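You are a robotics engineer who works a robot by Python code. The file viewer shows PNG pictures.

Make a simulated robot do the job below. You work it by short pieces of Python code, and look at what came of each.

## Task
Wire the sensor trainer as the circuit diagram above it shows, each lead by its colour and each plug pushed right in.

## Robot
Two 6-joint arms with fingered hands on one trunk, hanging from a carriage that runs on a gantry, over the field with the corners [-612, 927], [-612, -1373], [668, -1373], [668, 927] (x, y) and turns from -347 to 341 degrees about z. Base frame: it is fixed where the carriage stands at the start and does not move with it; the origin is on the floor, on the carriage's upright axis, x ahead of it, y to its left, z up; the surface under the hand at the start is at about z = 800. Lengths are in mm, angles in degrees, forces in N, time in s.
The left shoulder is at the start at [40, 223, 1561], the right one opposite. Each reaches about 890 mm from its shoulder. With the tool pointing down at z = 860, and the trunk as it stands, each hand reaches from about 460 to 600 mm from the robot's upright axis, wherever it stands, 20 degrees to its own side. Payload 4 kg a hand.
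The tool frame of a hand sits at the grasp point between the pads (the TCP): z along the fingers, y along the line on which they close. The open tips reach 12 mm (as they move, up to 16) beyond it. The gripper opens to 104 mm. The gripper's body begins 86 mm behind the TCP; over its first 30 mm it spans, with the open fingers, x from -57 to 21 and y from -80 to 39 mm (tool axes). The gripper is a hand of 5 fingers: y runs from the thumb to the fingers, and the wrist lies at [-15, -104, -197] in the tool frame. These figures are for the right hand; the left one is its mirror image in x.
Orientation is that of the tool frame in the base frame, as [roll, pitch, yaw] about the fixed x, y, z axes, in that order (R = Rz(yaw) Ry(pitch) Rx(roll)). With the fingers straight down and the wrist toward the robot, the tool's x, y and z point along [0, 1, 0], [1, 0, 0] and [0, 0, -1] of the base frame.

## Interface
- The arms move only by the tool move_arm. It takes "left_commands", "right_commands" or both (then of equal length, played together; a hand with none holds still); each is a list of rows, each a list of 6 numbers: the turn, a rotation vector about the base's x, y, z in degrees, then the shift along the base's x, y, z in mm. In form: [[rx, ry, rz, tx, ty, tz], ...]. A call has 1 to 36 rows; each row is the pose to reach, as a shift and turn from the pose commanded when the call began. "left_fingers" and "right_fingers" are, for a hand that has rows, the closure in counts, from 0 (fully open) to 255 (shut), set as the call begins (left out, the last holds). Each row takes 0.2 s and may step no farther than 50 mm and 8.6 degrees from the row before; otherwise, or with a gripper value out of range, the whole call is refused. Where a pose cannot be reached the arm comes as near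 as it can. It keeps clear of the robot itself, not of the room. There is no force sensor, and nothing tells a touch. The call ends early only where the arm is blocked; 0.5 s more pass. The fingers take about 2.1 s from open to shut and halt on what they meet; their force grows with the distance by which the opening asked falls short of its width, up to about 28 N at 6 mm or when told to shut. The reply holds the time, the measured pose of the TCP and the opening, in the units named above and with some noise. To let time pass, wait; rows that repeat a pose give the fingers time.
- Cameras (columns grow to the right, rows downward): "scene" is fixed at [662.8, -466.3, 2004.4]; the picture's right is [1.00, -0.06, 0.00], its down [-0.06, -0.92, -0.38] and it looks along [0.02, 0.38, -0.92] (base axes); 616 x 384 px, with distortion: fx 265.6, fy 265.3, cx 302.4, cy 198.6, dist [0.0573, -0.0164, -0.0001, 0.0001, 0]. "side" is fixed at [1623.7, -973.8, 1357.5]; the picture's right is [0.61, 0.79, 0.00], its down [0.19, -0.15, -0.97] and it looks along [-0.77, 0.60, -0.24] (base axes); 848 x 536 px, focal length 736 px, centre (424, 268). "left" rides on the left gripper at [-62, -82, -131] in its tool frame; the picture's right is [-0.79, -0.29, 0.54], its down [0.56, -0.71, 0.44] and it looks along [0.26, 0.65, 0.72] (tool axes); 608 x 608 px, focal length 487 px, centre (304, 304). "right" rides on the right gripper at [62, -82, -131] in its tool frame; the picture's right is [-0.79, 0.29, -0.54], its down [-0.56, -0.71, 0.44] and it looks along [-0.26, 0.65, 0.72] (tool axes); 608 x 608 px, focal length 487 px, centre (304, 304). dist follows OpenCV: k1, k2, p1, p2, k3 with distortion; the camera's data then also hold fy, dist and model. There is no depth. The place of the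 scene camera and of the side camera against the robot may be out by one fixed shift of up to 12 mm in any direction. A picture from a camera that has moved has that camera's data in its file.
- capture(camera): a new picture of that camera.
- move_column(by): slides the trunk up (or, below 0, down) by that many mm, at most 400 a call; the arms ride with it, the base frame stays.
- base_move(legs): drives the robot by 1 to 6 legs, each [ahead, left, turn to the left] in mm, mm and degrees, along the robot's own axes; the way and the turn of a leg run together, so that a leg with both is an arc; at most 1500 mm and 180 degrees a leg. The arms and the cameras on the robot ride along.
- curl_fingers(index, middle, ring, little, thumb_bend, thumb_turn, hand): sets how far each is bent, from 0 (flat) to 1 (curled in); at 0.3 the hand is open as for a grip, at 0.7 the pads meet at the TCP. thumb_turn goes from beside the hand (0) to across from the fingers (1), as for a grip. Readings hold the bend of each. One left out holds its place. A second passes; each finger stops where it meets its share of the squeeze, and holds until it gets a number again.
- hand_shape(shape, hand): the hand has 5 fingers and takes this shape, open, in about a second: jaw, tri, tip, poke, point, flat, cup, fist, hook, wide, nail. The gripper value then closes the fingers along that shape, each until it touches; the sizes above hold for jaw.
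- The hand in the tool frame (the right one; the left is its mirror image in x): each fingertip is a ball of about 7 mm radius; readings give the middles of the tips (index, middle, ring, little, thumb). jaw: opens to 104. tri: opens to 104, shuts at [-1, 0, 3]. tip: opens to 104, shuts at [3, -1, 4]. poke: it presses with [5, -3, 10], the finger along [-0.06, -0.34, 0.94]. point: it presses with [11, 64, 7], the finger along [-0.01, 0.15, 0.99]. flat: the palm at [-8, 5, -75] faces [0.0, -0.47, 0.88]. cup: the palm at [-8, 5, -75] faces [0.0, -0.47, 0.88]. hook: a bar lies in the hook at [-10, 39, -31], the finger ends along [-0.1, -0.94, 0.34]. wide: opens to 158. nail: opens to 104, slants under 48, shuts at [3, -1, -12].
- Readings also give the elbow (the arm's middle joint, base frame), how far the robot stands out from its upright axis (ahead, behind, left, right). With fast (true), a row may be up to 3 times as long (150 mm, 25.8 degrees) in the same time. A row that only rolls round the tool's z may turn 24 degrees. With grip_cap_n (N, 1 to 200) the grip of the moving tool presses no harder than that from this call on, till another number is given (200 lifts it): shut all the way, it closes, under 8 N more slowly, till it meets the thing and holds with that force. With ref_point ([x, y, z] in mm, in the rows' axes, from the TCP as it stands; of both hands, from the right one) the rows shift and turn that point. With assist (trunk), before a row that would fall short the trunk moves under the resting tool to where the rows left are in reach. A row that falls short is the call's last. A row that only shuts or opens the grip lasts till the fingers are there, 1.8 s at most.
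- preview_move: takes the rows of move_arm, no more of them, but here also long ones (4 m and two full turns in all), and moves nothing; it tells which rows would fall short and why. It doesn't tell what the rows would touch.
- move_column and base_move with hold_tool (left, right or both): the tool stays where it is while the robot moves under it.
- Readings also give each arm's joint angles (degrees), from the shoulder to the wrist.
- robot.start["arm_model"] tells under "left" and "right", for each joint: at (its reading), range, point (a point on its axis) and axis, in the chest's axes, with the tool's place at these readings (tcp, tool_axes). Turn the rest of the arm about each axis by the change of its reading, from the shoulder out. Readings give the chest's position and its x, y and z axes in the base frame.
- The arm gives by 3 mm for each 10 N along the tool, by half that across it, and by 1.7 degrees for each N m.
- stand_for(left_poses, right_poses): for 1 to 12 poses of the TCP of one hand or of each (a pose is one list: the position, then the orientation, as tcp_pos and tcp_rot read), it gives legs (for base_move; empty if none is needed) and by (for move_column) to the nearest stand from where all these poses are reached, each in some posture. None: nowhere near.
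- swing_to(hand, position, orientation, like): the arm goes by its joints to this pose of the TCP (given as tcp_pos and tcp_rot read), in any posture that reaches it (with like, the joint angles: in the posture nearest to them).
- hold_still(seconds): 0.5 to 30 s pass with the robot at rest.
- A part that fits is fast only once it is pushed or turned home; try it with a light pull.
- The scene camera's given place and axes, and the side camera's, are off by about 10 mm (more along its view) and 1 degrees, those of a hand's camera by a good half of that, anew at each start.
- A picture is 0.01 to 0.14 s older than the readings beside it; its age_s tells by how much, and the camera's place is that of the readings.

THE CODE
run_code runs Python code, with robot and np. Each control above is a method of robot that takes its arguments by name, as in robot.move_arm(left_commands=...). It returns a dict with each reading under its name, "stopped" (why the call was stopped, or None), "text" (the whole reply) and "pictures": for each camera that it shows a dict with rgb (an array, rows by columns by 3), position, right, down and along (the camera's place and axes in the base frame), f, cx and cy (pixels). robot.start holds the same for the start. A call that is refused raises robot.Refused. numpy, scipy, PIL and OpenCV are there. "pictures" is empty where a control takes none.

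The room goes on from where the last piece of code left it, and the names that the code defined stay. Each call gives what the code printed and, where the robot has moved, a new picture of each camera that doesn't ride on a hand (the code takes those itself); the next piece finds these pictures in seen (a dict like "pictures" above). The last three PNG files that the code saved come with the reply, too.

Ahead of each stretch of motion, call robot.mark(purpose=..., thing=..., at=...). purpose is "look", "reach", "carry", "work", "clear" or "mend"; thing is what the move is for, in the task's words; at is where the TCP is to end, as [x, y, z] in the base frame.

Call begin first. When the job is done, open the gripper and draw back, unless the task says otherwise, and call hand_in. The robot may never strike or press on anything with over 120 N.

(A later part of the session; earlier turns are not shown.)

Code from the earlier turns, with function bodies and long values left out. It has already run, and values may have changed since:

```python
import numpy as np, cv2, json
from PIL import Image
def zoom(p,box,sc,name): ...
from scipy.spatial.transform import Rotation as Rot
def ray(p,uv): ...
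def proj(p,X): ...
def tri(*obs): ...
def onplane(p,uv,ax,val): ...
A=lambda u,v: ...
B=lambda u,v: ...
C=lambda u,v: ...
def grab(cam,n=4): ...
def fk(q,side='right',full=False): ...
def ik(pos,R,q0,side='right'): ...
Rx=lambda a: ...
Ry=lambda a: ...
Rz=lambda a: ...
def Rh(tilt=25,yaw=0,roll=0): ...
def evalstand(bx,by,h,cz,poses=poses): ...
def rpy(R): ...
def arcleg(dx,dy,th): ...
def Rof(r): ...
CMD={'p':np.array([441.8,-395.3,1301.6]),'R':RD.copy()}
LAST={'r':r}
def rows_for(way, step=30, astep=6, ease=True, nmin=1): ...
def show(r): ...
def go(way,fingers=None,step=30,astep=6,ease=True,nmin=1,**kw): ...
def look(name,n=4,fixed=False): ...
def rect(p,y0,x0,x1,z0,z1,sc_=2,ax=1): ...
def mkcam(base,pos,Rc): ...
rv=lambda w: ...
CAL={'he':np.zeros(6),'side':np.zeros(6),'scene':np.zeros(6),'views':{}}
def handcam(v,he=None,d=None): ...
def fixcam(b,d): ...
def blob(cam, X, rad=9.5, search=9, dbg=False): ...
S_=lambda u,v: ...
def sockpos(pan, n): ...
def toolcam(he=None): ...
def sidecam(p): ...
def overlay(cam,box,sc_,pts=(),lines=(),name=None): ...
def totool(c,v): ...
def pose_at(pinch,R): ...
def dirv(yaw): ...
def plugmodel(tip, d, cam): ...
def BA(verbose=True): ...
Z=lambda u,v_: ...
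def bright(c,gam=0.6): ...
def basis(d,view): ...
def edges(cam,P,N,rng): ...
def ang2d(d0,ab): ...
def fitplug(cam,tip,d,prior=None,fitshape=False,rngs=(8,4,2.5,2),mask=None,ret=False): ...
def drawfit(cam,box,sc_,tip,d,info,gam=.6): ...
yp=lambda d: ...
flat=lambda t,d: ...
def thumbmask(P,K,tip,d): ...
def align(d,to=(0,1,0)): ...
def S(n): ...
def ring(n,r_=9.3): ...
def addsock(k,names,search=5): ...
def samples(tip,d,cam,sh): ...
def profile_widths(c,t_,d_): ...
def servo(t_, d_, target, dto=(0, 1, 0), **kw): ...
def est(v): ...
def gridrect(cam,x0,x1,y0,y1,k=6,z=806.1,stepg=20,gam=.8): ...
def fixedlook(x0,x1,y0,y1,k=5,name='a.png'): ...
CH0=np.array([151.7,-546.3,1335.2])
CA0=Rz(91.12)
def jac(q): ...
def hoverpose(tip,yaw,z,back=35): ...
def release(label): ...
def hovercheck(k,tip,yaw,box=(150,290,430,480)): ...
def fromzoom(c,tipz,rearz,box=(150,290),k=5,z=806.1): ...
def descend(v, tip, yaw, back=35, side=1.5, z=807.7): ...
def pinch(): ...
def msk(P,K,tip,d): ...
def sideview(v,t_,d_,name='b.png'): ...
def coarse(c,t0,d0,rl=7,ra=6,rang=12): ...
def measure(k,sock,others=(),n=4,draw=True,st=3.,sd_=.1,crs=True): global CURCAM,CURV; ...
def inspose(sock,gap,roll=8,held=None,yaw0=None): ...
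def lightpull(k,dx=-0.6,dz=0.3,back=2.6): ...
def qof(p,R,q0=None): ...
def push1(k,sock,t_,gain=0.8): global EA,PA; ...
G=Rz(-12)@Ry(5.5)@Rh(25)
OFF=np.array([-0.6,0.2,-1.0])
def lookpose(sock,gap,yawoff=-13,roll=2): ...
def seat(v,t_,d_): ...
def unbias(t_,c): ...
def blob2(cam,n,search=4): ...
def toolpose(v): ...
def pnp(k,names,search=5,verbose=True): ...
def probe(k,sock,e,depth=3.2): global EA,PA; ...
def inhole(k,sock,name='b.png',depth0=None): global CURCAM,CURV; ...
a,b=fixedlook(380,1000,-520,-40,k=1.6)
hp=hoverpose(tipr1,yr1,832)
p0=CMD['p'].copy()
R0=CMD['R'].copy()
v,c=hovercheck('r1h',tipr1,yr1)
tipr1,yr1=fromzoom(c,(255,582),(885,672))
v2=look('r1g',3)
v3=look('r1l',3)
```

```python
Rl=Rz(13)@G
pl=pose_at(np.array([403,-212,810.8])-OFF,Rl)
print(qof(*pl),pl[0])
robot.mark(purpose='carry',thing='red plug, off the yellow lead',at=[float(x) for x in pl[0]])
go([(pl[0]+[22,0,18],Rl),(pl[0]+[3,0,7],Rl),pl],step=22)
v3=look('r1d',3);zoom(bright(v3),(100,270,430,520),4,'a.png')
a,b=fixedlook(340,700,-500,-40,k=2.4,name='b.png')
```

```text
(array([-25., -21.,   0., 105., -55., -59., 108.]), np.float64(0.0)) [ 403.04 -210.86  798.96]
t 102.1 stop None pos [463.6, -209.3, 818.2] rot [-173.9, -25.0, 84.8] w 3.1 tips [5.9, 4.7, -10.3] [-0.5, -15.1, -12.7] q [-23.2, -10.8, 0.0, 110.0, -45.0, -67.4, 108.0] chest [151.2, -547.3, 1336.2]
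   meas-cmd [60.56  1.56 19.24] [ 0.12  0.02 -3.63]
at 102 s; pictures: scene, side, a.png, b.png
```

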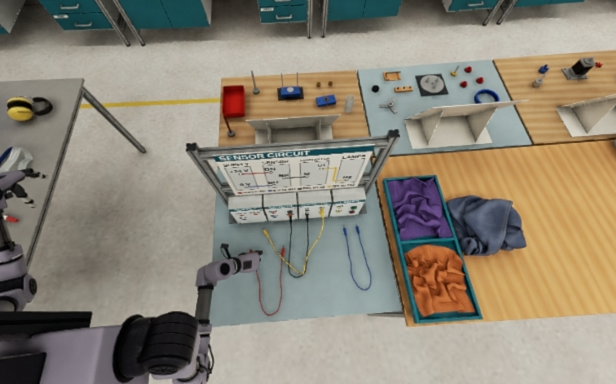

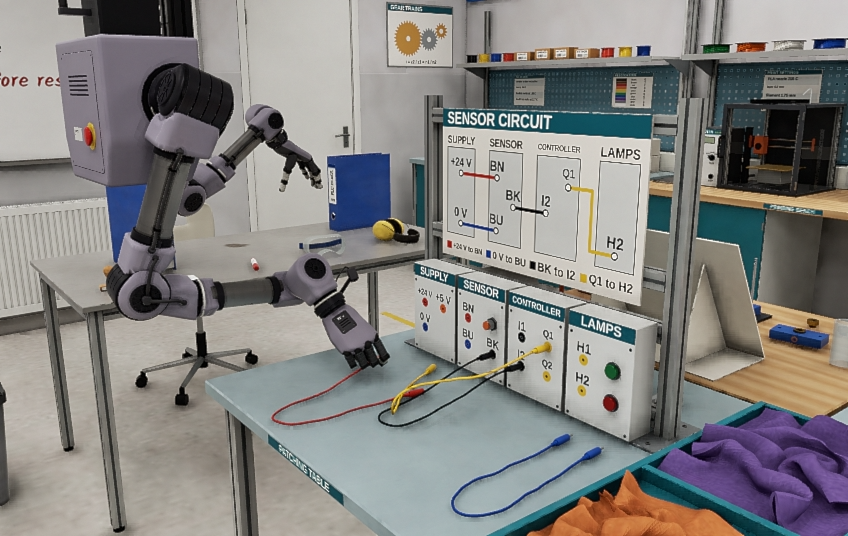

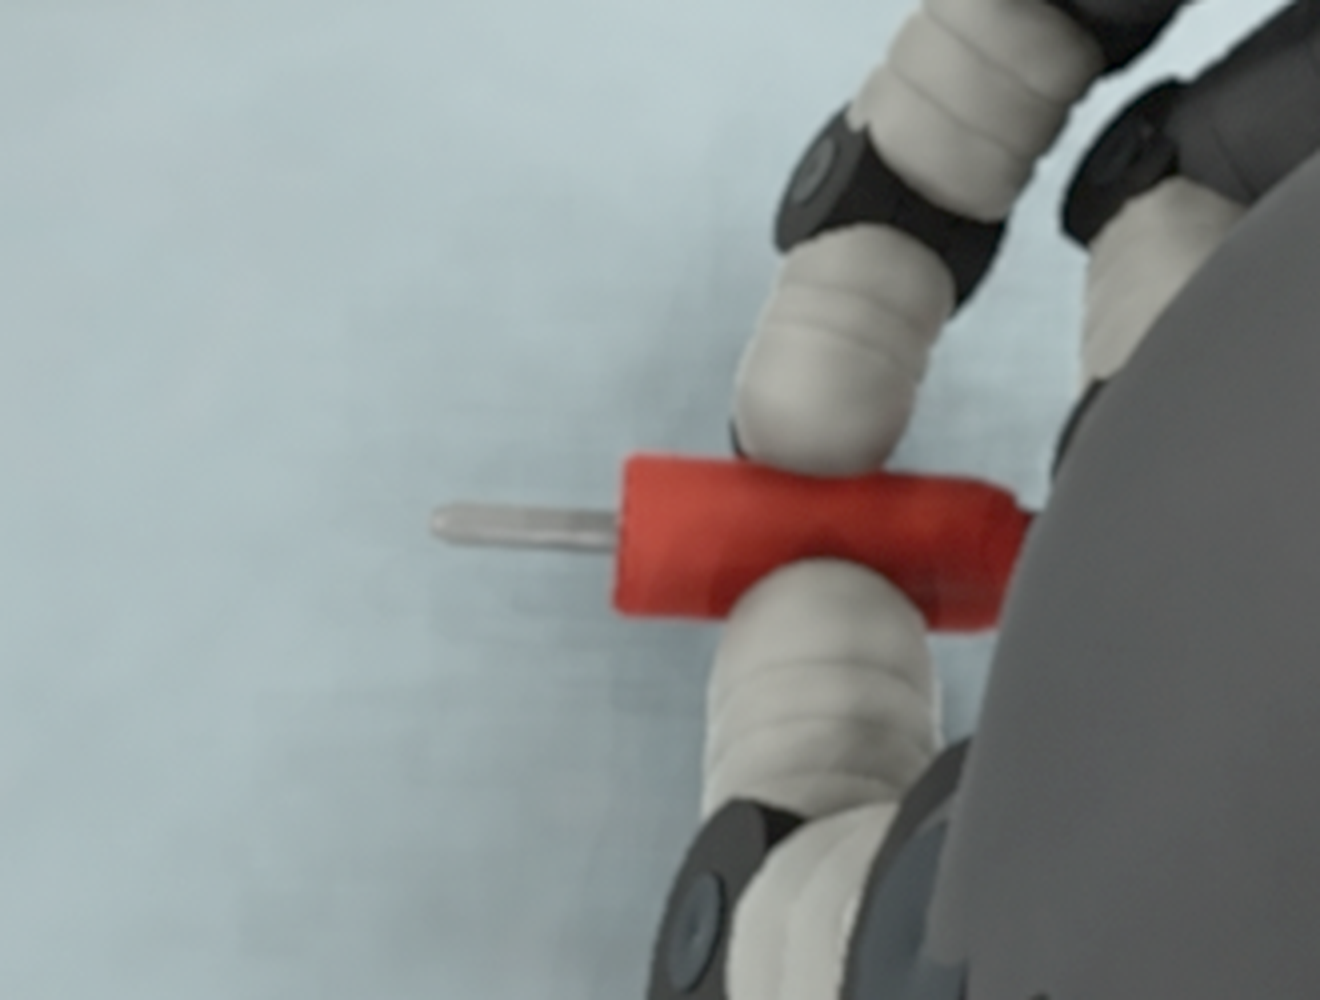

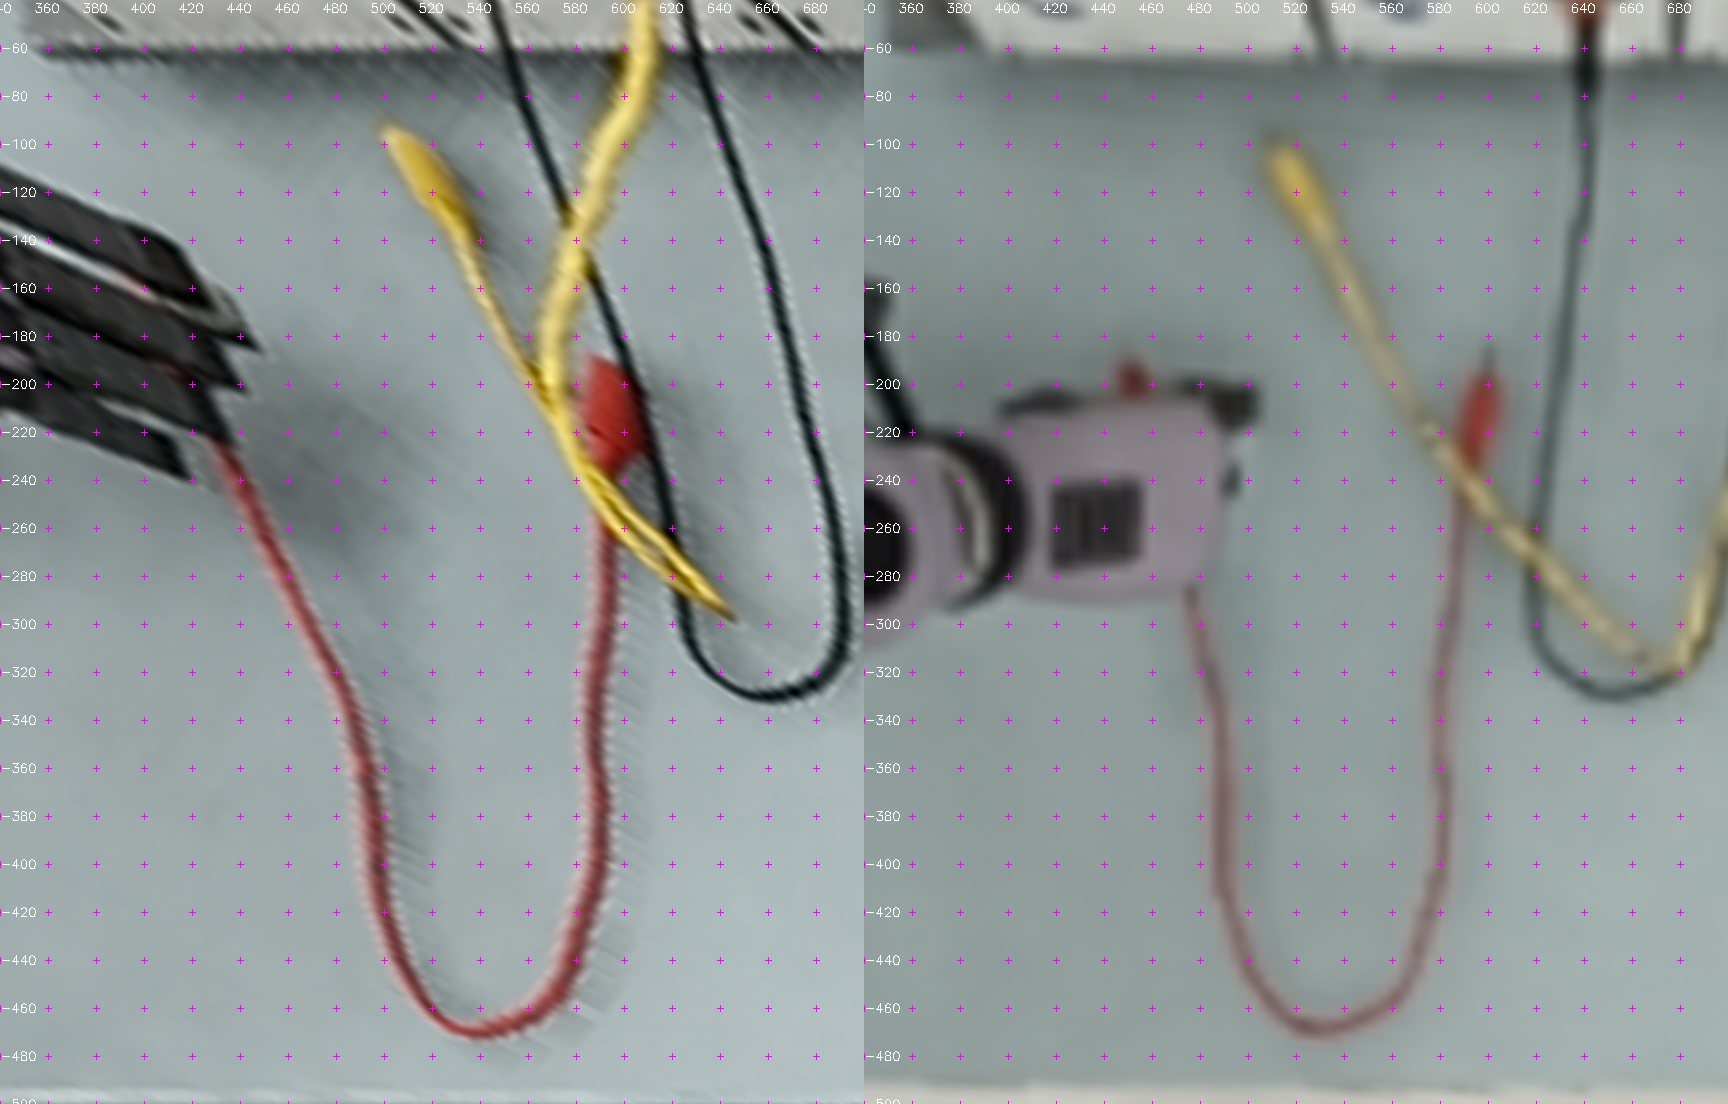

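```python
print(LAST['r']['text'])
am=robot.start['arm_model']['right']
print(am)
```

```text
time: 102.1
left_tcp_pos: [-285.9, 36.8, 1076.6]
left_tcp_rot: [-180.0, 0.0, -178.9]
left_grip_width: 103.6
left_shape: jaw
left_bend: [0.3, 0.3, 0.3, 0.3, 0.3, 0.98]
left_fingertips: [[-10.8, 58.3, 3.1], [10.0, 59.0, 4.1], [30.9, 59.0, -0.4], [55.2, 55.2, -17.6], [0.9, -58.4, 2.6]]
left_joint angles: [32.5, 27.8, 0.0, 98.0, 27.7, -92.6, 3.7]
left_elbow: [-236.4, -323.1, 1094.1]
right_tcp_pos: [463.6, -209.3, 818.2]
right_tcp_rot: [-173.9, -25.0, 84.8]
right_grip_width: 3.1
right_shape: nail
right_bend: [0.75, 0.98, 0.99, 1.0, 0.5, 1.0]
right_fingertips: [[5.9, 4.7, -10.3], [-10.1, -4.4, -55.6], [-27.1, -5.8, -61.8], [-42.2, -9.3, -67.8], [-0.5, -15.1, -12.7]]
right_joint angles: [-23.2, -10.8, 0.0, 110.0, -45.0, -67.4, 108.0]
right_elbow: [310.5, -609.7, 1013.3]
right hand out of reach, approached as far as the arm can: row 5 (row 5: the arm would meet the robot's body; short by 6.0 mm and 1.0 degrees)
right joints allow a turn about the tool's z of: [70.0, -290.0]
trunk travel left (down, up): [-508.0, 292.0]
robot x, y, heading: [151.0, -546.1, 91.2]
stands out: [668.0, 125.0, 487.0, 370.0]
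chest position: [151.2, -547.3, 1336.2]
chest axes: [[-0.0195, 0.9998, -0.0001], [-0.9998, -0.0195, -0.0002], [-0.0002, 0.0001, 1.0]]
{'at': [-11.02, 75.14, 0.0, 134.29, 45.2, -65.67, 47.82], 'range': [[-66.0, 170.0], [-23.0, 147.0], [0.0, 0.0], [2.0, 144.0], [-164.0, 164.0], [-115.0, 115.0], [-172.0, 172.0]], 'point': [[40.0, -152.3, 0.0], [40.0, -223.0, 0.0], [34.9, -322.8, -26.0], [52.8, -555.6, -92.4], [145.4, -509.8, -98.0], [337.1, -410.1, -61.9], [370.2, -410.1, -105.9]], 'axis': [[0.0, -1.0, 0.0], [-0.9816, 0.0, 0.1911], [0.0, 0.0, 0.0], [0.1847, -0.2565, 0.9487], [0.7368, 0.675, 0.039], [0.5916, -0.6716, 0.446], [0.6017, -0.0003, -0.7987]], 'slides': [False, False, False, False, False, False, False], 'tcp': [441.6, -395.1, -259.2], 'tool_axes': [[0.0003, 1.0, -0.0001], [1.0, -0.0003, -0.0001], [-0.0001, -0.0001, -1.0]]}
at 102 s; pictures: none, as the robot has not moved
```

```python
def measR(r): return Rot.from_euler('xyz',r['right_tcp_rot'],degrees=True).as_matrix()
rs=[robot.capture(camera='right') for i in range(4)]
print([k for k in rs[0].keys()])
pm=est(v3).mean(0);Rm=measR(LAST['r']);print(est(v3))
CMD['p']=pm-OFF;CMD['R']=Rm
def prev(way):
    rows=[[float(x) for x in np.r_[Rot.from_matrix(R@CMD['R'].T).as_rotvec(degrees=True),np.array(p)-CMD['p']]] for p,R in way]
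    r=robot.preview_move(right_commands=rows);print(r['text'][:700]);return r
prev([(CMD['p'],CMD['R'])])
HELD0={'tip':np.array([32.4,-13,5.]),'d':np.array([.865,-.29,.42])/np.linalg.norm([.865,-.29,.42])}
for s,roll in [('0V',8),('24V',4),('BU',8),('BN',4)]:
    print(s,qof(*inspose(s,40,roll,HELD0))),prev([(CMD['p']+[0,0,60],CMD['R']),inspose(s,40,roll,HELD0),inspose(s,-22,roll,HELD0)])
for x,y,yw in [(403,-212,13),(403,-212,30),(403,-170,25),(420,-212,25),(440,-212,20)]:
    print(x,y,yw,qof(*pose_at([x,y,810],Rz(yw)@G)));prev([pose_at([x,y,810],Rz(yw)@G)])
```

```text
['stopped', 'text', 'taken', 'pictures']
[[ 463.6  -209.3   818.2 ]
 [ 464.34 -210.05  818.91]
 [ 462.81 -210.31  819.25]]
every row is in reach
right fingertips at the last pose, as now bent (base frame): [[469.0, -208.0, 830.0], [462.0, -241.0, 864.0], [459.0, -259.0, 863.0], [455.0, -275.0, 863.0], [449.0, -213.0, 830.0]]
0V (array([ -5., -14.,   0., 104., -43., -87., 113.]), np.float64(0.0))
right hand would fall short: row 1, 2, 3 (row 1: the arm would meet the robot's body; short by 59.0 mm and 0.0 degrees; another posture of the arm reaches the last pose; with assist the robot looks for a place from which the rows are in reach)
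right fingertips at the last pose, as now bent (base frame): [[441.0, -73.0, 861.0], [430.0, -103.0, 897.0], [423.0, -120.0, 898.0], [415.0, -134.0, 899.0], [420.0, -73.0, 865.0]]
24V (array([ -3., -18.,   0., 110., -51., -91., 106.]), np.float64(0.0))
right hand would fall short: row 1, 2, 3 (row 1: the arm would meet the robot's body; short by 59.0 mm and 0.0 degrees; another posture of the arm reaches the last pose; with assist the robot looks for a place from which the rows are in reach)
right fingertips at the last pose, as now bent (base frame): [[440.0, -73.0, 917.0], [428.0, -103.0, 952.0], [420.0, -120.0, 952.0], [413.0, -134.0, 952.0], [420.0, -73.0, 919.0]]
BU (array([ -7.,  13.,   0., 106., -17., -91., 119.]), np.float64(0.0))
right hand would fall short: row 1 (row 1: the arm would meet the robot's body; short by 59.0 mm and 0.0 degrees; another posture of the arm reaches the last pose; with assist the robot looks for a place from which the rows are in reach)
right fingertips at the last pose, as now bent (base frame): [[579.0, -74.0, 861.0], [568.0, -103.0, 897.0], [561.0, -120.0, 898.0], [553.0, -135.0, 899.0], [558.0, -73.0, 865.0]]
BN (array([ -5.,  12.,   0., 113., -22., -99., 114.]), np.float64(0.0))
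right hand would fall short: row 1 (row 1: the arm would meet the robot's body; short by 59.0 mm and 0.0 degrees; another posture of the arm reaches the last pose; with assist the robot looks for a place from which the rows are in reach)
right fingertips at the last pose, as now bent (base frame): [[579.0, -74.0, 917.0], [566.0, -103.0, 952.0], [558.0, -120.0, 952.0], [551.0, -135.0, 952.0], [558.0, -73.0, 919.0]]
403 -212 13 (array([-25., -21.,   0., 104., -55., -58., 108.]), np.float64(0.0))
right hand would fall short: row 1 (row 1: the arm would meet the robot's body; short by 66.0 mm and 4.0 degrees; another posture of the arm reaches the last pose; with assist the robot looks for a place from which the rows are in reach)
right fingertips at the last pose, as now bent (base frame): [[407.0, -208.0, 808.0], [402.0, -242.0, 841.0], [400.0, -260.0, 841.0], [397.0, -276.0, 840.0], [387.0, -214.0, 808.0]]
403 -212 30 (array([-28., -16.,   0., 109., -43., -51.,  89.]), np.float64(0.0))
right hand would fall short: row 1 (row 1: the arm would meet the robot's body; short by 66.0 mm and 21.0 degrees; another posture of the arm reaches the last pose; with assist the robot looks for a place from which the rows are in reach)
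right fingertips at the last pose, as now bent (base frame): [[407.0, -207.0, 808.0], [411.0, -240.0, 841.0], [415.0, -258.0, 841.0], [417.0, -275.0, 840.0], [389.0, -219.0, 808.0]]
403 -170 25 (array([-20., -16.,   0., 103., -46., -56.,  95.]), np.float64(0.0))
right hand would fall short: row 1 (row 1: the arm would meet the robot's body; short by 78.0 mm and 16.0 degrees; another posture of the arm reaches the last pose; with assist the robot looks for a place from which the rows are in reach)
right fingertips at the last pose, as now bent (base frame): [[407.0, -165.0, 808.0], [408.0, -199.0, 841.0], [410.0, -217.0, 841.0], [411.0, -234.0, 840.0], [389.0, -175.0, 808.0]]
420 -212 25 (array([-27., -14.,   0., 108., -44., -54.,  95.]), np.float64(0.0))
right hand would fall short: row 1 (row 1: the arm would meet the robot's body; short by 50.0 mm and 16.0 degrees; another posture of the arm reaches the last pose; with assist the robot looks for a place from which the rows are in reach)
right fingertips at the last pose, as now bent (base frame): [[424.0, -207.0, 808.0], [425.0, -241.0, 841.0], [427.0, -259.0, 841.0], [428.0, -276.0, 840.0], [406.0, -217.0, 808.0]]
440 -212 20 (array([-26., -12.,   0., 108., -44., -58., 101.]), np.float64(0.0))
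right hand would fall short: row 1 (row 1: the arm would meet the robot's body; short by 32.0 mm and 10.0 degrees; another posture of the arm reaches the last pose; with assist the robot looks for a place from which the rows are in reach)
right fingertips at the last pose, as now bent (base frame): [[444.0, -208.0, 808.0], [443.0, -241.0, 841.0], [443.0, -260.0, 841.0], [442.0, -276.0, 840.0], [425.0, -216.0, 808.0]]
at 102 s; pictures: scene, side
```

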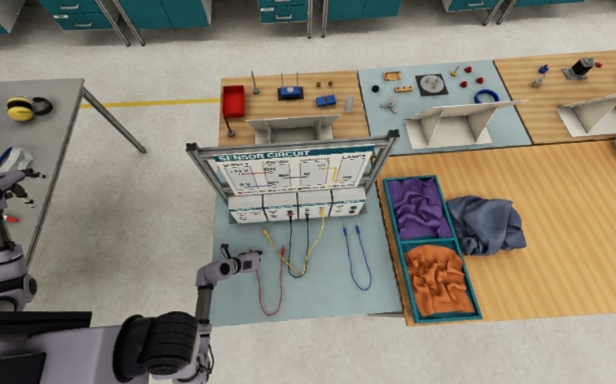

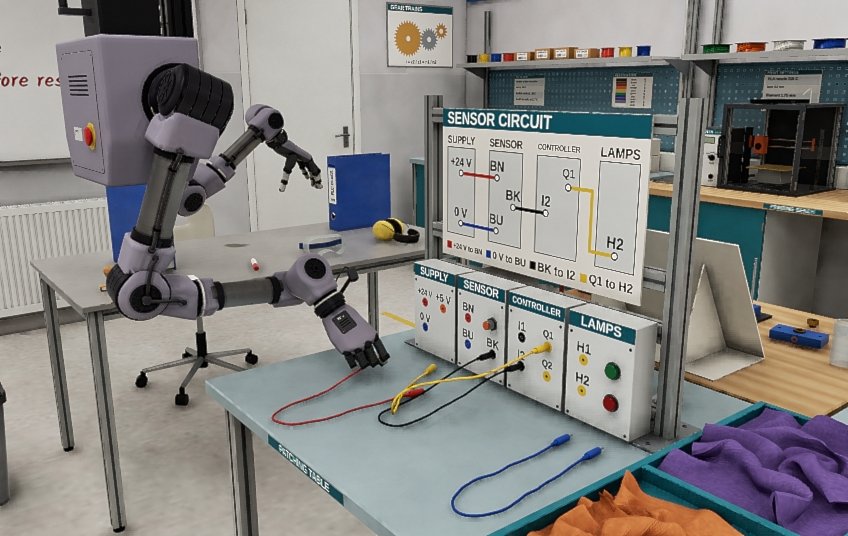

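```python
a=sidecam(grab('side',3));b=fixcam(grab('scene',3),CAL['scene'])
print('ear',tri((a,(384,231)),(b,(20,109))));print('pen',tri((a,(255,265)),(b,(10,217))))
zt=tri((a,(255,265)),(b,(10,217)))[0][2]-8
for n,uv in [('binder1 near-bottom',(160,272)),('binder1 r',(175,268)),('binder1 l',(114,262)),('binder2 l',(330,231)),('binder2 r',(390,222)),('corner',(87,312)),('corner2',(32,261))]:
    print(n,onplane(a,uv,2,zt))
pl_=robot.capture(camera='left')['pictures']['left']
Image.fromarray(pl_['rgb']).save('a.png')
zoom(a,(20,120,440,330),4,'b.png')
```

```text
ear (array([-821.83,  706.93,  787.87]), [10.261652086312386, 10.261652086312361])
pen (array([-695.53,   73.49,  763.08]), [4.706195746029574, 4.706195746029556])
binder1 near-bottom [-837.83 -210.76  755.08]
binder1 r [-862.27 -151.19  755.08]
binder1 l [-1088.84  -290.67   755.08]
binder2 l [-1107.34   608.48   755.08]
binder2 r [-1122.1    934.38   755.08]
corner [-506.47 -522.57  755.08]
corner2 [-1291.58  -518.27   755.08]
at 102 s; pictures: a.png, b.png
```

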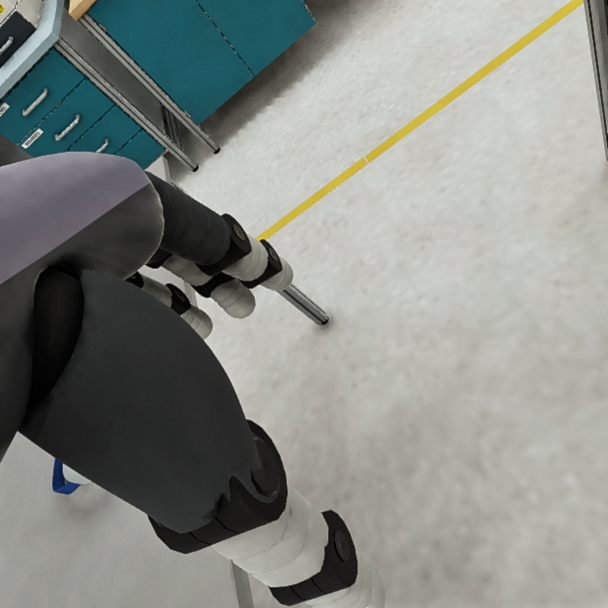

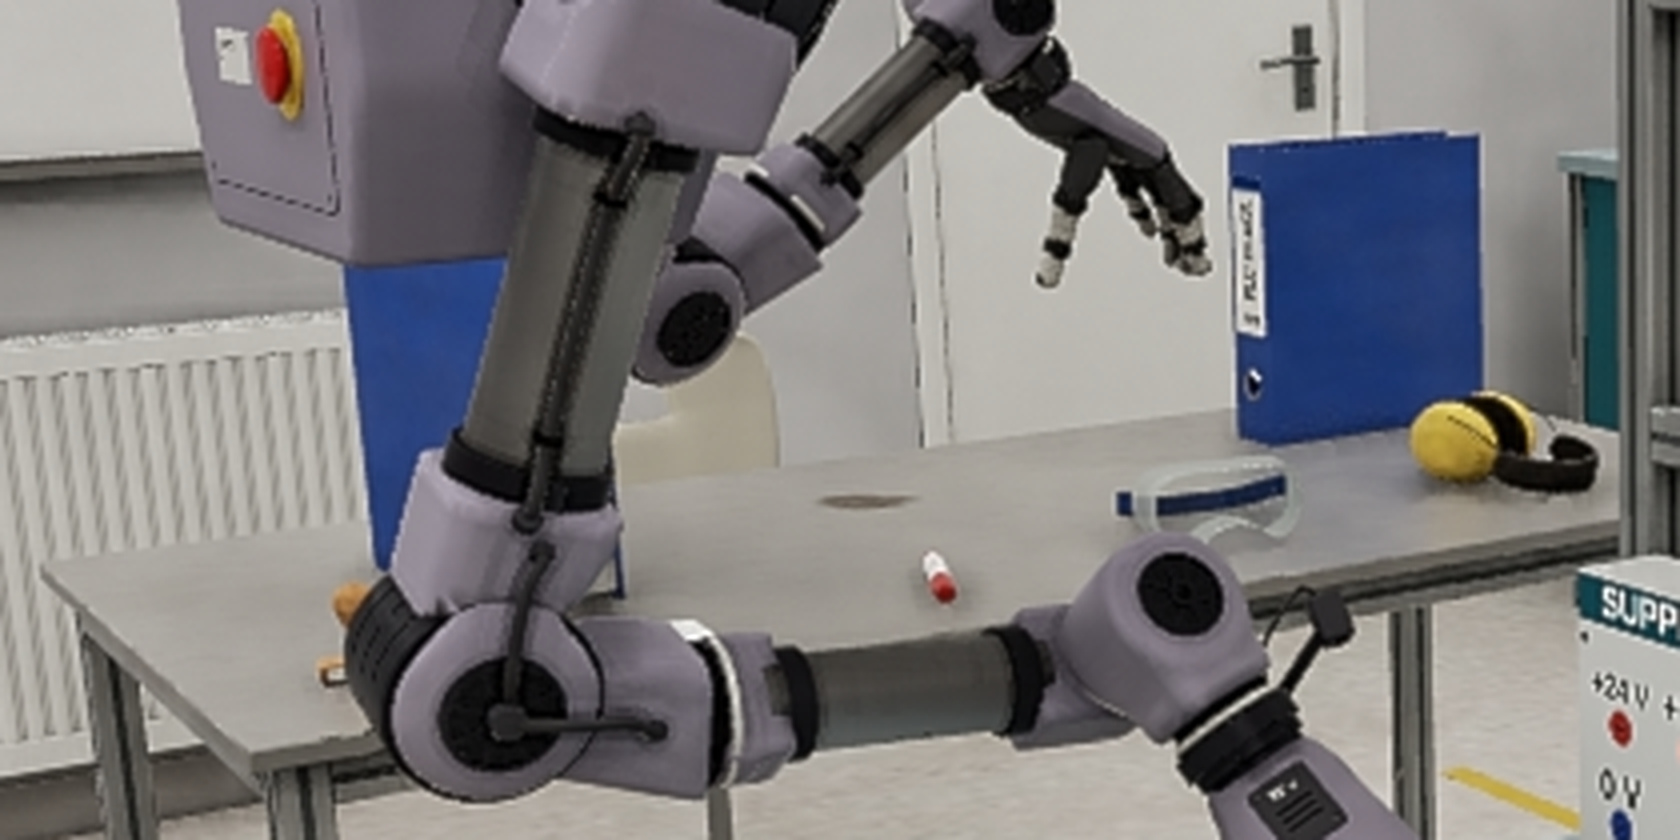

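```python
poses={'r1':pose_at([398,-218,808],Rz(12)@G),'r1hi':pose_at([400,-200,900],Rz(5)@G),'y2':pose_at([522,-120,808],Rz(25)@G),'H2':inspose('H2',-22,8,HELD0),'b1':pose_at([891,-146,808],Rz(4)@G),
'b2':pose_at([951,-143,808],Rz(0)@G),'b2r':pose_at([935,-150,808],Rz(-40)@G),'BU':inspose('BU',-22,8,HELD0),'0V':inspose('0V',40,8,HELD0),'0Vin':inspose('0V',-22,8,HELD0),'0Vback':pose_at([450,-280,980],Ry(8)@G),'24V':inspose('24V',40,4,HELD0),'24Vin':inspose('24V',-22,4,HELD0),'r2':pose_at([595,-218,808],Rz(-8)@G),'BN':inspose('BN',-22,4,HELD0)}
def standq(x,y,h,p,R,q0):
    CA=Rz(h);ch=np.array([x,y,1336.]);q,e=ik(CA.T@(p-ch),CA.T@R,q0);return q,e
print(CA0,CH0)
for st in [(151,-547,106),(151,-547,111),(175,-547,116),(190,-560,120)]:
    print(st)
    for n,(p,R) in poses.items():
        q0=qof(p+[0,0,0],R,[0,20,0,90,-20,-80,110])[0]
        q,e=standq(*st,p,R,q0);print('  ',n,q.round(0),round(e,1))
```

```text
[[-0.02 -1.    0.  ]
 [ 1.   -0.02  0.  ]
 [ 0.    0.    1.  ]] [ 151.7 -546.3 1335.2]
(151, -547, 106)
   r1 [-33. -12.   0. 110. -50. -67. 124.] 0.0
   r1hi [-27. -16.   0. 124. -51. -83. 114.] 0.0
   y2 [-29.  23.   0. 106. -20. -64. 123.] 0.0
   H2 [-29.  66.   0.  70.  39. -48. 135.] 0.0
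   b1 [-35.  57.   0.  61.  17. -31. 140.] 0.0
   b2 [-15.  54.   0.  39.  30. -27. 115.] 0.0
   b2r [ 25.  47.   0.   2.   5. -44. 137.] 3.0
   BU [-18.  35.   0. 108.   2. -91. 143.] 0.0
   0V [-16.   2.   0. 115. -29. -97. 129.] 0.0
   0Vin [ -6.   5.   0. 106. -26. -98. 129.] 0.0
   0Vback [-37. -15.   0. 144. -46. -93. 112.] 24.7
   24V [ -13.   -0.    0.  121.  -36. -105.  122.] 0.0
   24Vin [  -3.    4.    0.  112.  -33. -106.  123.] 0.0
   r2 [-39.  27.   0. 110. -16. -81. 155.] 0.0
   BN [ -18.   39.    0.  116.    3. -101.  144.] 0.0
(151, -547, 111)
   r1 [-36.  -9.   0. 112. -48. -69. 130.] 0.0
   r1hi [-31. -12.   0. 127. -48. -87. 120.] 0.0
   y2 [-36.  28.   0. 107. -18. -64. 134.] 0.0
   H2 [-53.  76.   0.  71.  46. -33. 153.] 0.0
   b1 [-45.  58.   0.  60.  15. -25. 154.] 0.0
   b2 [-26.  55.   0.  39.  34. -23. 122.] 0.0
   b2r [ 17.  50.   0.   2.  14. -43. 136.] 4.3
   BU [-29.  46.   0. 112.  11. -88. 158.] 0.0
   0V [ -22.    8.    0.  119.  -24. -100.  137.] 0.0
   0Vin [ -12.   12.    0.  111.  -20. -101.  137.] 0.0
   0Vback [-44. -12.   0. 144. -46. -92. 121.] 32.4
   24V [ -19.    7.    0.  125.  -30. -108.  130.] 0.0
   24Vin [  -9.   11.    0.  117.  -25. -110.  131.] 0.0
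   r2 [-46.  31.   0. 111. -13. -81. 165.] 0.0
   BN [-34.  58.   0. 121.  17. -94. 167.] 0.0
(175, -547, 116)
   r1 [-38. -11.   0. 112. -50. -71. 134.] 0.0
   r1hi [-33. -14.   0. 128. -50. -88. 124.] 0.0
   y2 [-41.  28.   0. 109. -20. -66. 140.] 0.0
   H2 [-66.  78.   0.  72.  42. -27. 169.] 16.1
   b1 [-57.  59.   0.  64.   8. -24. 172.] 2.6
   b2 [  1.  55.   0.   2.  74. -19.  61.] 20.2
   b2r [ 11.  51.   0.   2.  23. -44. 135.] 18.3
   BU [-39.  53.   0. 116.  15. -86. 171.] 0.0
   0V [ -25.    8.    0.  121.  -23. -101.  142.] 0.0
   0Vin [ -15.   14.    0.  113.  -18. -103.  142.] 0.0
   0Vback [-48. -20.   0. 144. -50. -86. 124.] 33.5
   24V [ -22.    7.    0.  128.  -30. -111.  135.] 0.0
   24Vin [ -12.   13.    0.  120.  -23. -113.  136.] 0.0
   r2 [-50.  29.   0. 113. -14. -82. 170.] 0.0
   BN [-38.  56.   0. 123.  15. -99. 172.] 12.7
(190, -560, 120)
   r1 [-38. -10.   0. 112. -49. -74. 137.] 0.0
   r1hi [-33. -12.   0. 128. -49. -92. 127.] 0.0
   y2 [-43.  29.   0. 110. -19. -68. 145.] 0.0
   H2 [-66.  75.   0.  71.  43. -28. 169.] 25.2
   b1 [-60.  58.   0.  64.  12. -24. 172.] 11.0
   b2 [ -4.  55.   0.   2.  81. -19.  61.] 23.7
   b2r [  7.  51.   0.   2.  28. -45. 136.] 21.3
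   BU [-39.  51.   0. 115.  14. -89. 172.] 10.7
   0V [ -26.   11.    0.  122.  -20. -103.  148.] 0.0
   0Vin [ -17.   17.    0.  114.  -14. -105.  148.] 0.0
   0Vback [-47. -20.   0. 144. -51. -89. 127.] 32.8
   24V [ -23.   10.    0.  128.  -26. -113.  141.] 0.0
   24Vin [ -14.   17.    0.  120.  -19. -115.  143.] 0.3
   r2 [-51.  29.   0. 113. -13. -84. 172.] 4.4
   BN [ -37.   53.    0.  121.   13. -102.  172.] 24.0
at 102 s; pictures: none, as the robot has not moved
```

```python
for st in [(45,-548,91.2),(210,-545,91.2)]:
    print(st)
    for n,(p,R) in poses.items():
        q0=qof(p+[0,0,0],R,[0,20,0,90,-20,-80,110])[0]
        q,e=standq(*st,p,R,q0);print('  ',n,q.round(0),round(e,1))
```

```text
(45, -548, 91.2)
   r1 [-25.  -1.   0. 107. -37. -65. 111.] 0.0
   r1hi [-19.  -3.   0. 120. -38. -84. 104.] 0.0
   y2 [-13.  24.   0.  93. -10. -56. 102.] 0.0
   H2 [ 41.  43.   0.  14.  11. -38.  86.] 25.8
   b1 [ 28.  44.   0.  14.  18. -22.  80.] 28.4
   b2 [ 27.  46.   0.  13.  14. -21.  87.] 71.9
   b2r [ 33.  42.   0.  10.  -8. -39. 134.] 73.2
   BU [  4.  27.   0.  88.  -3. -83. 118.] 0.0
   0V [ -6.   7.   0. 106. -23. -91. 117.] 0.0
   0Vin [  5.   6.   0.  95. -24. -90. 116.] 0.0
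   0Vback [ -33.   24.    0.  144.  -12. -104.  125.] 8.2
   24V [ -4.   5.   0. 113. -29. -98. 111.] 0.0
   24Vin [  7.   4.   0. 101. -29. -97. 111.] 0.0
   r2 [-22.  30.   0.  97. -12. -73. 136.] 0.0
   BN [  4.  28.   0.  96.  -5. -91. 117.] 0.0
(210, -545, 91.2)
   r1 [-25. -23.   0. 100. -56. -52. 111.] 40.3
   r1hi [-15. -23.   0. 117. -43. -81.  94.] 70.4
   y2 [-12.  -4.   0.  98. -35. -61.  96.] 0.0
   H2 [  8.  39.   0.  71.  10. -70. 113.] 0.0
   b1 [ -7.  41.   0.  70.   4. -50. 117.] 0.0
   b2 [  2.  42.   0.  54.   7. -44. 111.] 0.0
   b2r [ 18.  34.   0.  42.  -7. -70. 142.] 0.0
   BU [  4.   1.   0.  96. -28. -90. 116.] 0.0
   0V [ -5. -23.   0. 101. -51. -84. 113.] 8.1
   0Vin [  5. -21.   0.  91. -50. -86. 117.] 0.0
   0Vback [ -20.  -23.    0.  144.  -39. -102.   85.] 49.5
   24V [ -1. -23.   0. 107. -52. -92. 106.] 27.1
   24Vin [  7. -23.   0.  96. -56. -91. 111.] 6.4
   r2 [-20.   1.   0. 103. -38. -78. 127.] 0.0
   BN [  6.  -0.   0. 102. -34. -96. 110.] 0.0
at 102 s; pictures: none, as the robot has not moved
```

```python
def chest(r): return np.array(r['chest position']),np.array(r['chest axes']).T
def basego(dx,dy=0):
    global CH0,CA0
    x0,y0,h0=LAST['r']['robot x, y, heading'];l=Rz(h0).T@[dx,dy,0]
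    r=robot.base_move(legs=[[float(l[0]),float(l[1]),0.]])
    x1,y1,h1=r['robot x, y, heading'];dR=Rz(h1-h0)
    CMD['p']=dR@(CMD['p']-[x0,y0,0])+[x1,y1,0];CMD['R']=dR@CMD['R'];LAST['r']=r
    CH0=np.array([x1,y1,CH0[2]]);CA0=Rz(h1);print('base',x1,y1,h1);show(r)
    if r['stopped']: print(r['text'])
    return r
_go=go
def go(way,**kw):
    r=_go(way,**kw)
    for l in r['text'].split('\n'):
        if 'short' in l or 'out of reach' in l or 'blocked' in l: print('!!!',l);raise RuntimeError('move fell short')
    return r
robot.mark(purpose='carry',thing='red plug, off the yellow lead',at=[393.,-210.,799.])
basego(-72)
Rl=Rz(11)@G
v=look('r1b',2);off=est(v).mean(0)-CMD['p'];print(off)
pl=np.array([CMD['p'][0]+3,CMD['p'][1],798.6-off[2]])
go([(pl,Rl)],step=9)
v3=look('r1d2',3);zoom(bright(v3),(100,270,430,520),4,'a.png')
```

```text
base 79.3 -546.7 91.1
t 103.4 stop None pos [388.5, -210.1, 818.8] rot [-174.1, -24.9, 84.5] w 3.1 tips [5.9, 4.7, -10.3] [-1.6, -15.7, -11.7] q [-23.1, -10.7, 0.0, 109.8, -45.1, -67.5, 108.2] chest [76.9, -547.4, 1335.4]
   meas-cmd [-4.57  1.13 -0.99] [-0.12 -0.17 -0.28]
[-3.66  1.23 -1.05]
t 104.4 stop None pos [393.0, -210.0, 799.3] rot [-174.0, -24.9, 85.9] w 3.1 tips [5.9, 4.7, -10.3] [-0.4, -15.2, -12.2] q [-23.3, -8.9, 0.0, 106.4, -44.3, -64.4, 110.1] chest [76.9, -547.4, 1335.4]
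   meas-cmd [-3.07  1.23 -0.35] [ 0.02 -0.06 -0.57]
at 104 s; pictures: scene, side, a.png
```

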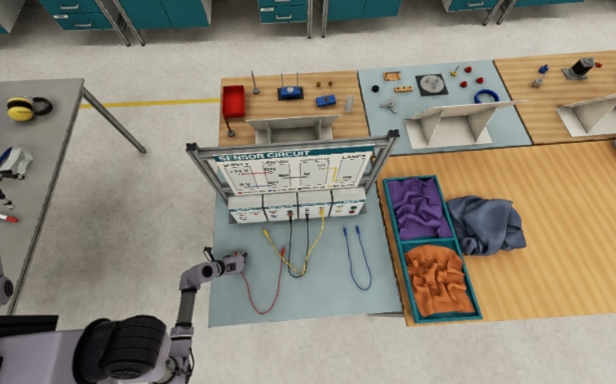

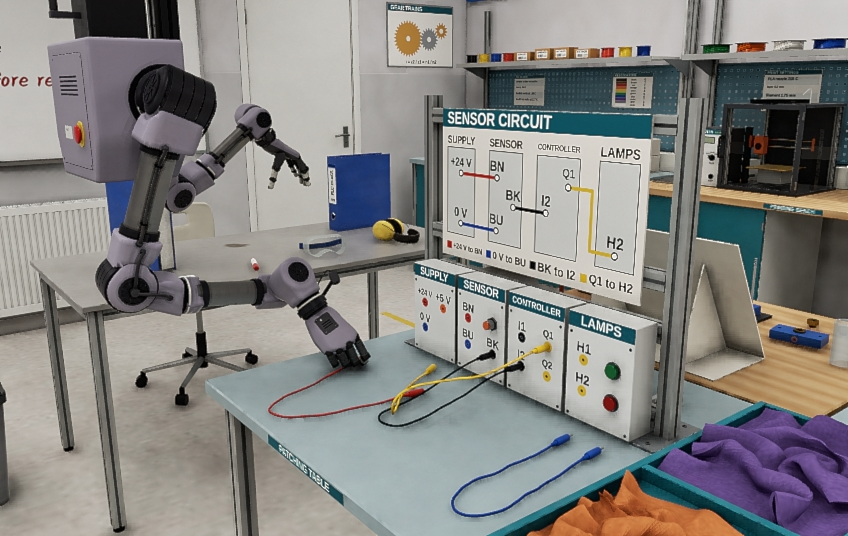

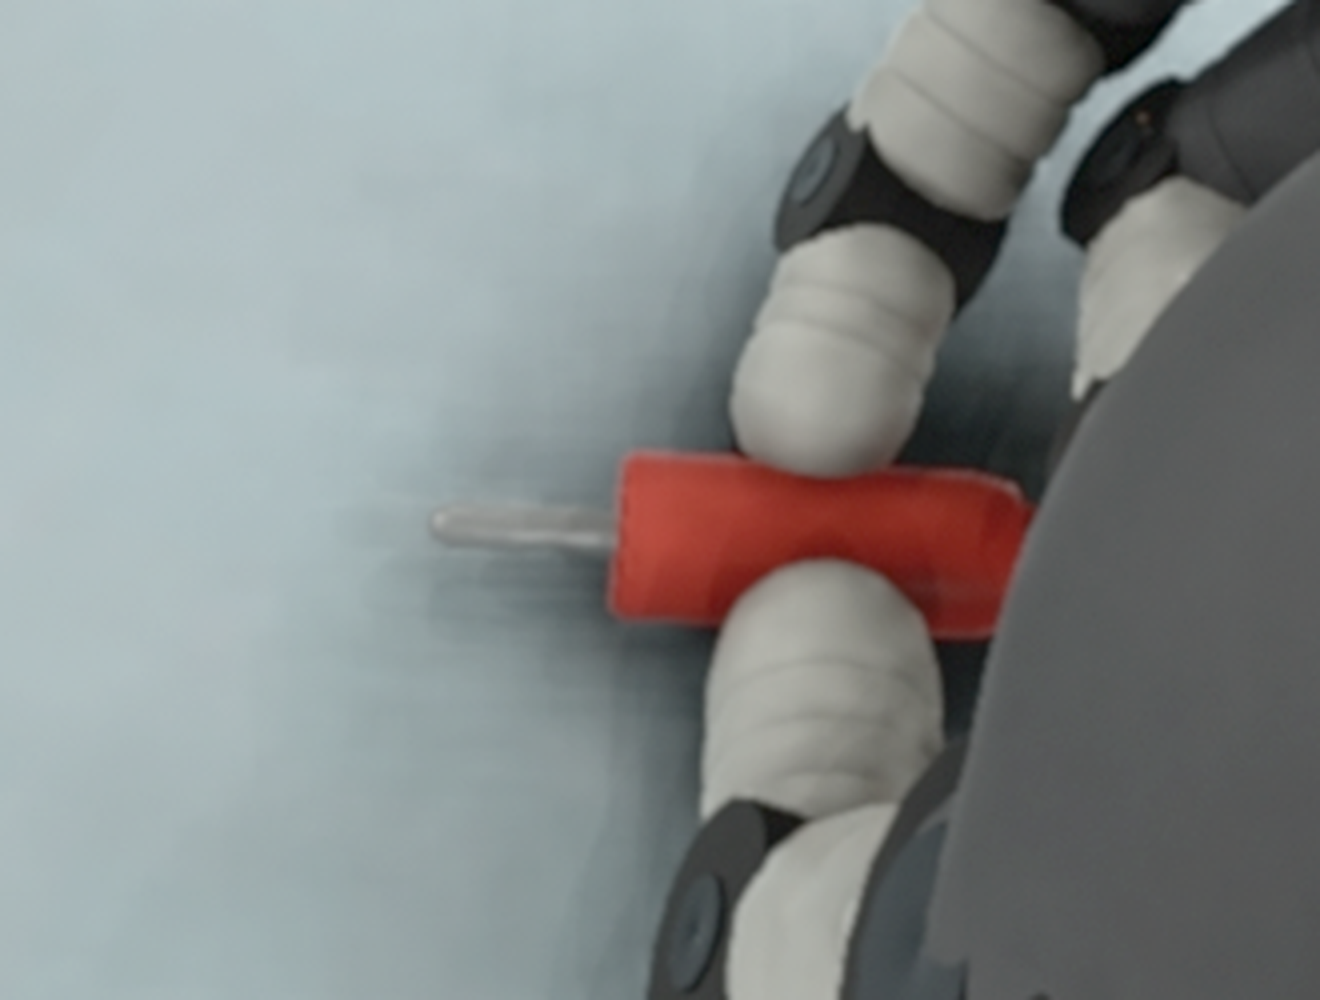

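```python
CMD['p']=est(v3).mean(0)-np.array([-0.6,1.0,-0.3]);CMD['R']=toolpose(v3)[1];CH0=np.array([76.9,-547.4,1335.4])
robot.mark(purpose='clear',thing='red plug',at=[float(x) for x in CMD['p']+[5,0,35]])
go([(CMD['p']+[1.5,0,0],CMD['R'])],fingers=186,nmin=2,grip_cap_n=5)
tipy=np.array([508,-90,806.1]);yy=26
hp=hoverpose(tipy,yy,829);print(qof(*hp))
robot.mark(purpose='reach',thing='yellow lead, free plug',at=[float(x) for x in hp[0]])
go([(CMD['p']+[6,3,24],CMD['R']),(np.array([455,-165,842.]),Rz(18)@G),(hp[0]+[-10,-8,12],hp[1]),hp],step=28)
v,c=hovercheck('y2h',tipy,yy)
a,b=fixedlook(340,700,-500,-40,k=2.0,name='b.png')
```

```text
t 105.9 stop None pos [394.2, -209.9, 798.8] rot [-174.0, -24.9, 85.9] w 30.3 tips [7.7, 21.5, -12.1] [0.2, -22.9, -13.4] q [-23.4, -8.7, 0.0, 106.5, -44.1, -64.5, 110.1] chest [77.0, -547.4, 1335.4]
   meas-cmd [-0.59  0.87 -0.3 ] [-0.02  0.02 -0.04]
(array([-14.,  21.,   0., 100., -12., -62., 100.]), np.float64(0.0))
t 108.2 stop None pos [522.2, -119.2, 815.8] rot [-174.0, -24.8, 101.5] w 30.3 tips [7.7, 21.5, -12.1] [0.3, -21.3, -12.4] q [-13.7, 20.9, 0.0, 99.9, -11.7, -61.4, 99.5] chest [76.9, -547.5, 1335.4]
   meas-cmd [-0.9   1.28 -1.36] [-0.06 -0.07  0.03]
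est-cmd [ 0.04  0.65 -1.65]
at 108 s; pictures: scene, side, a.png, b.png
```

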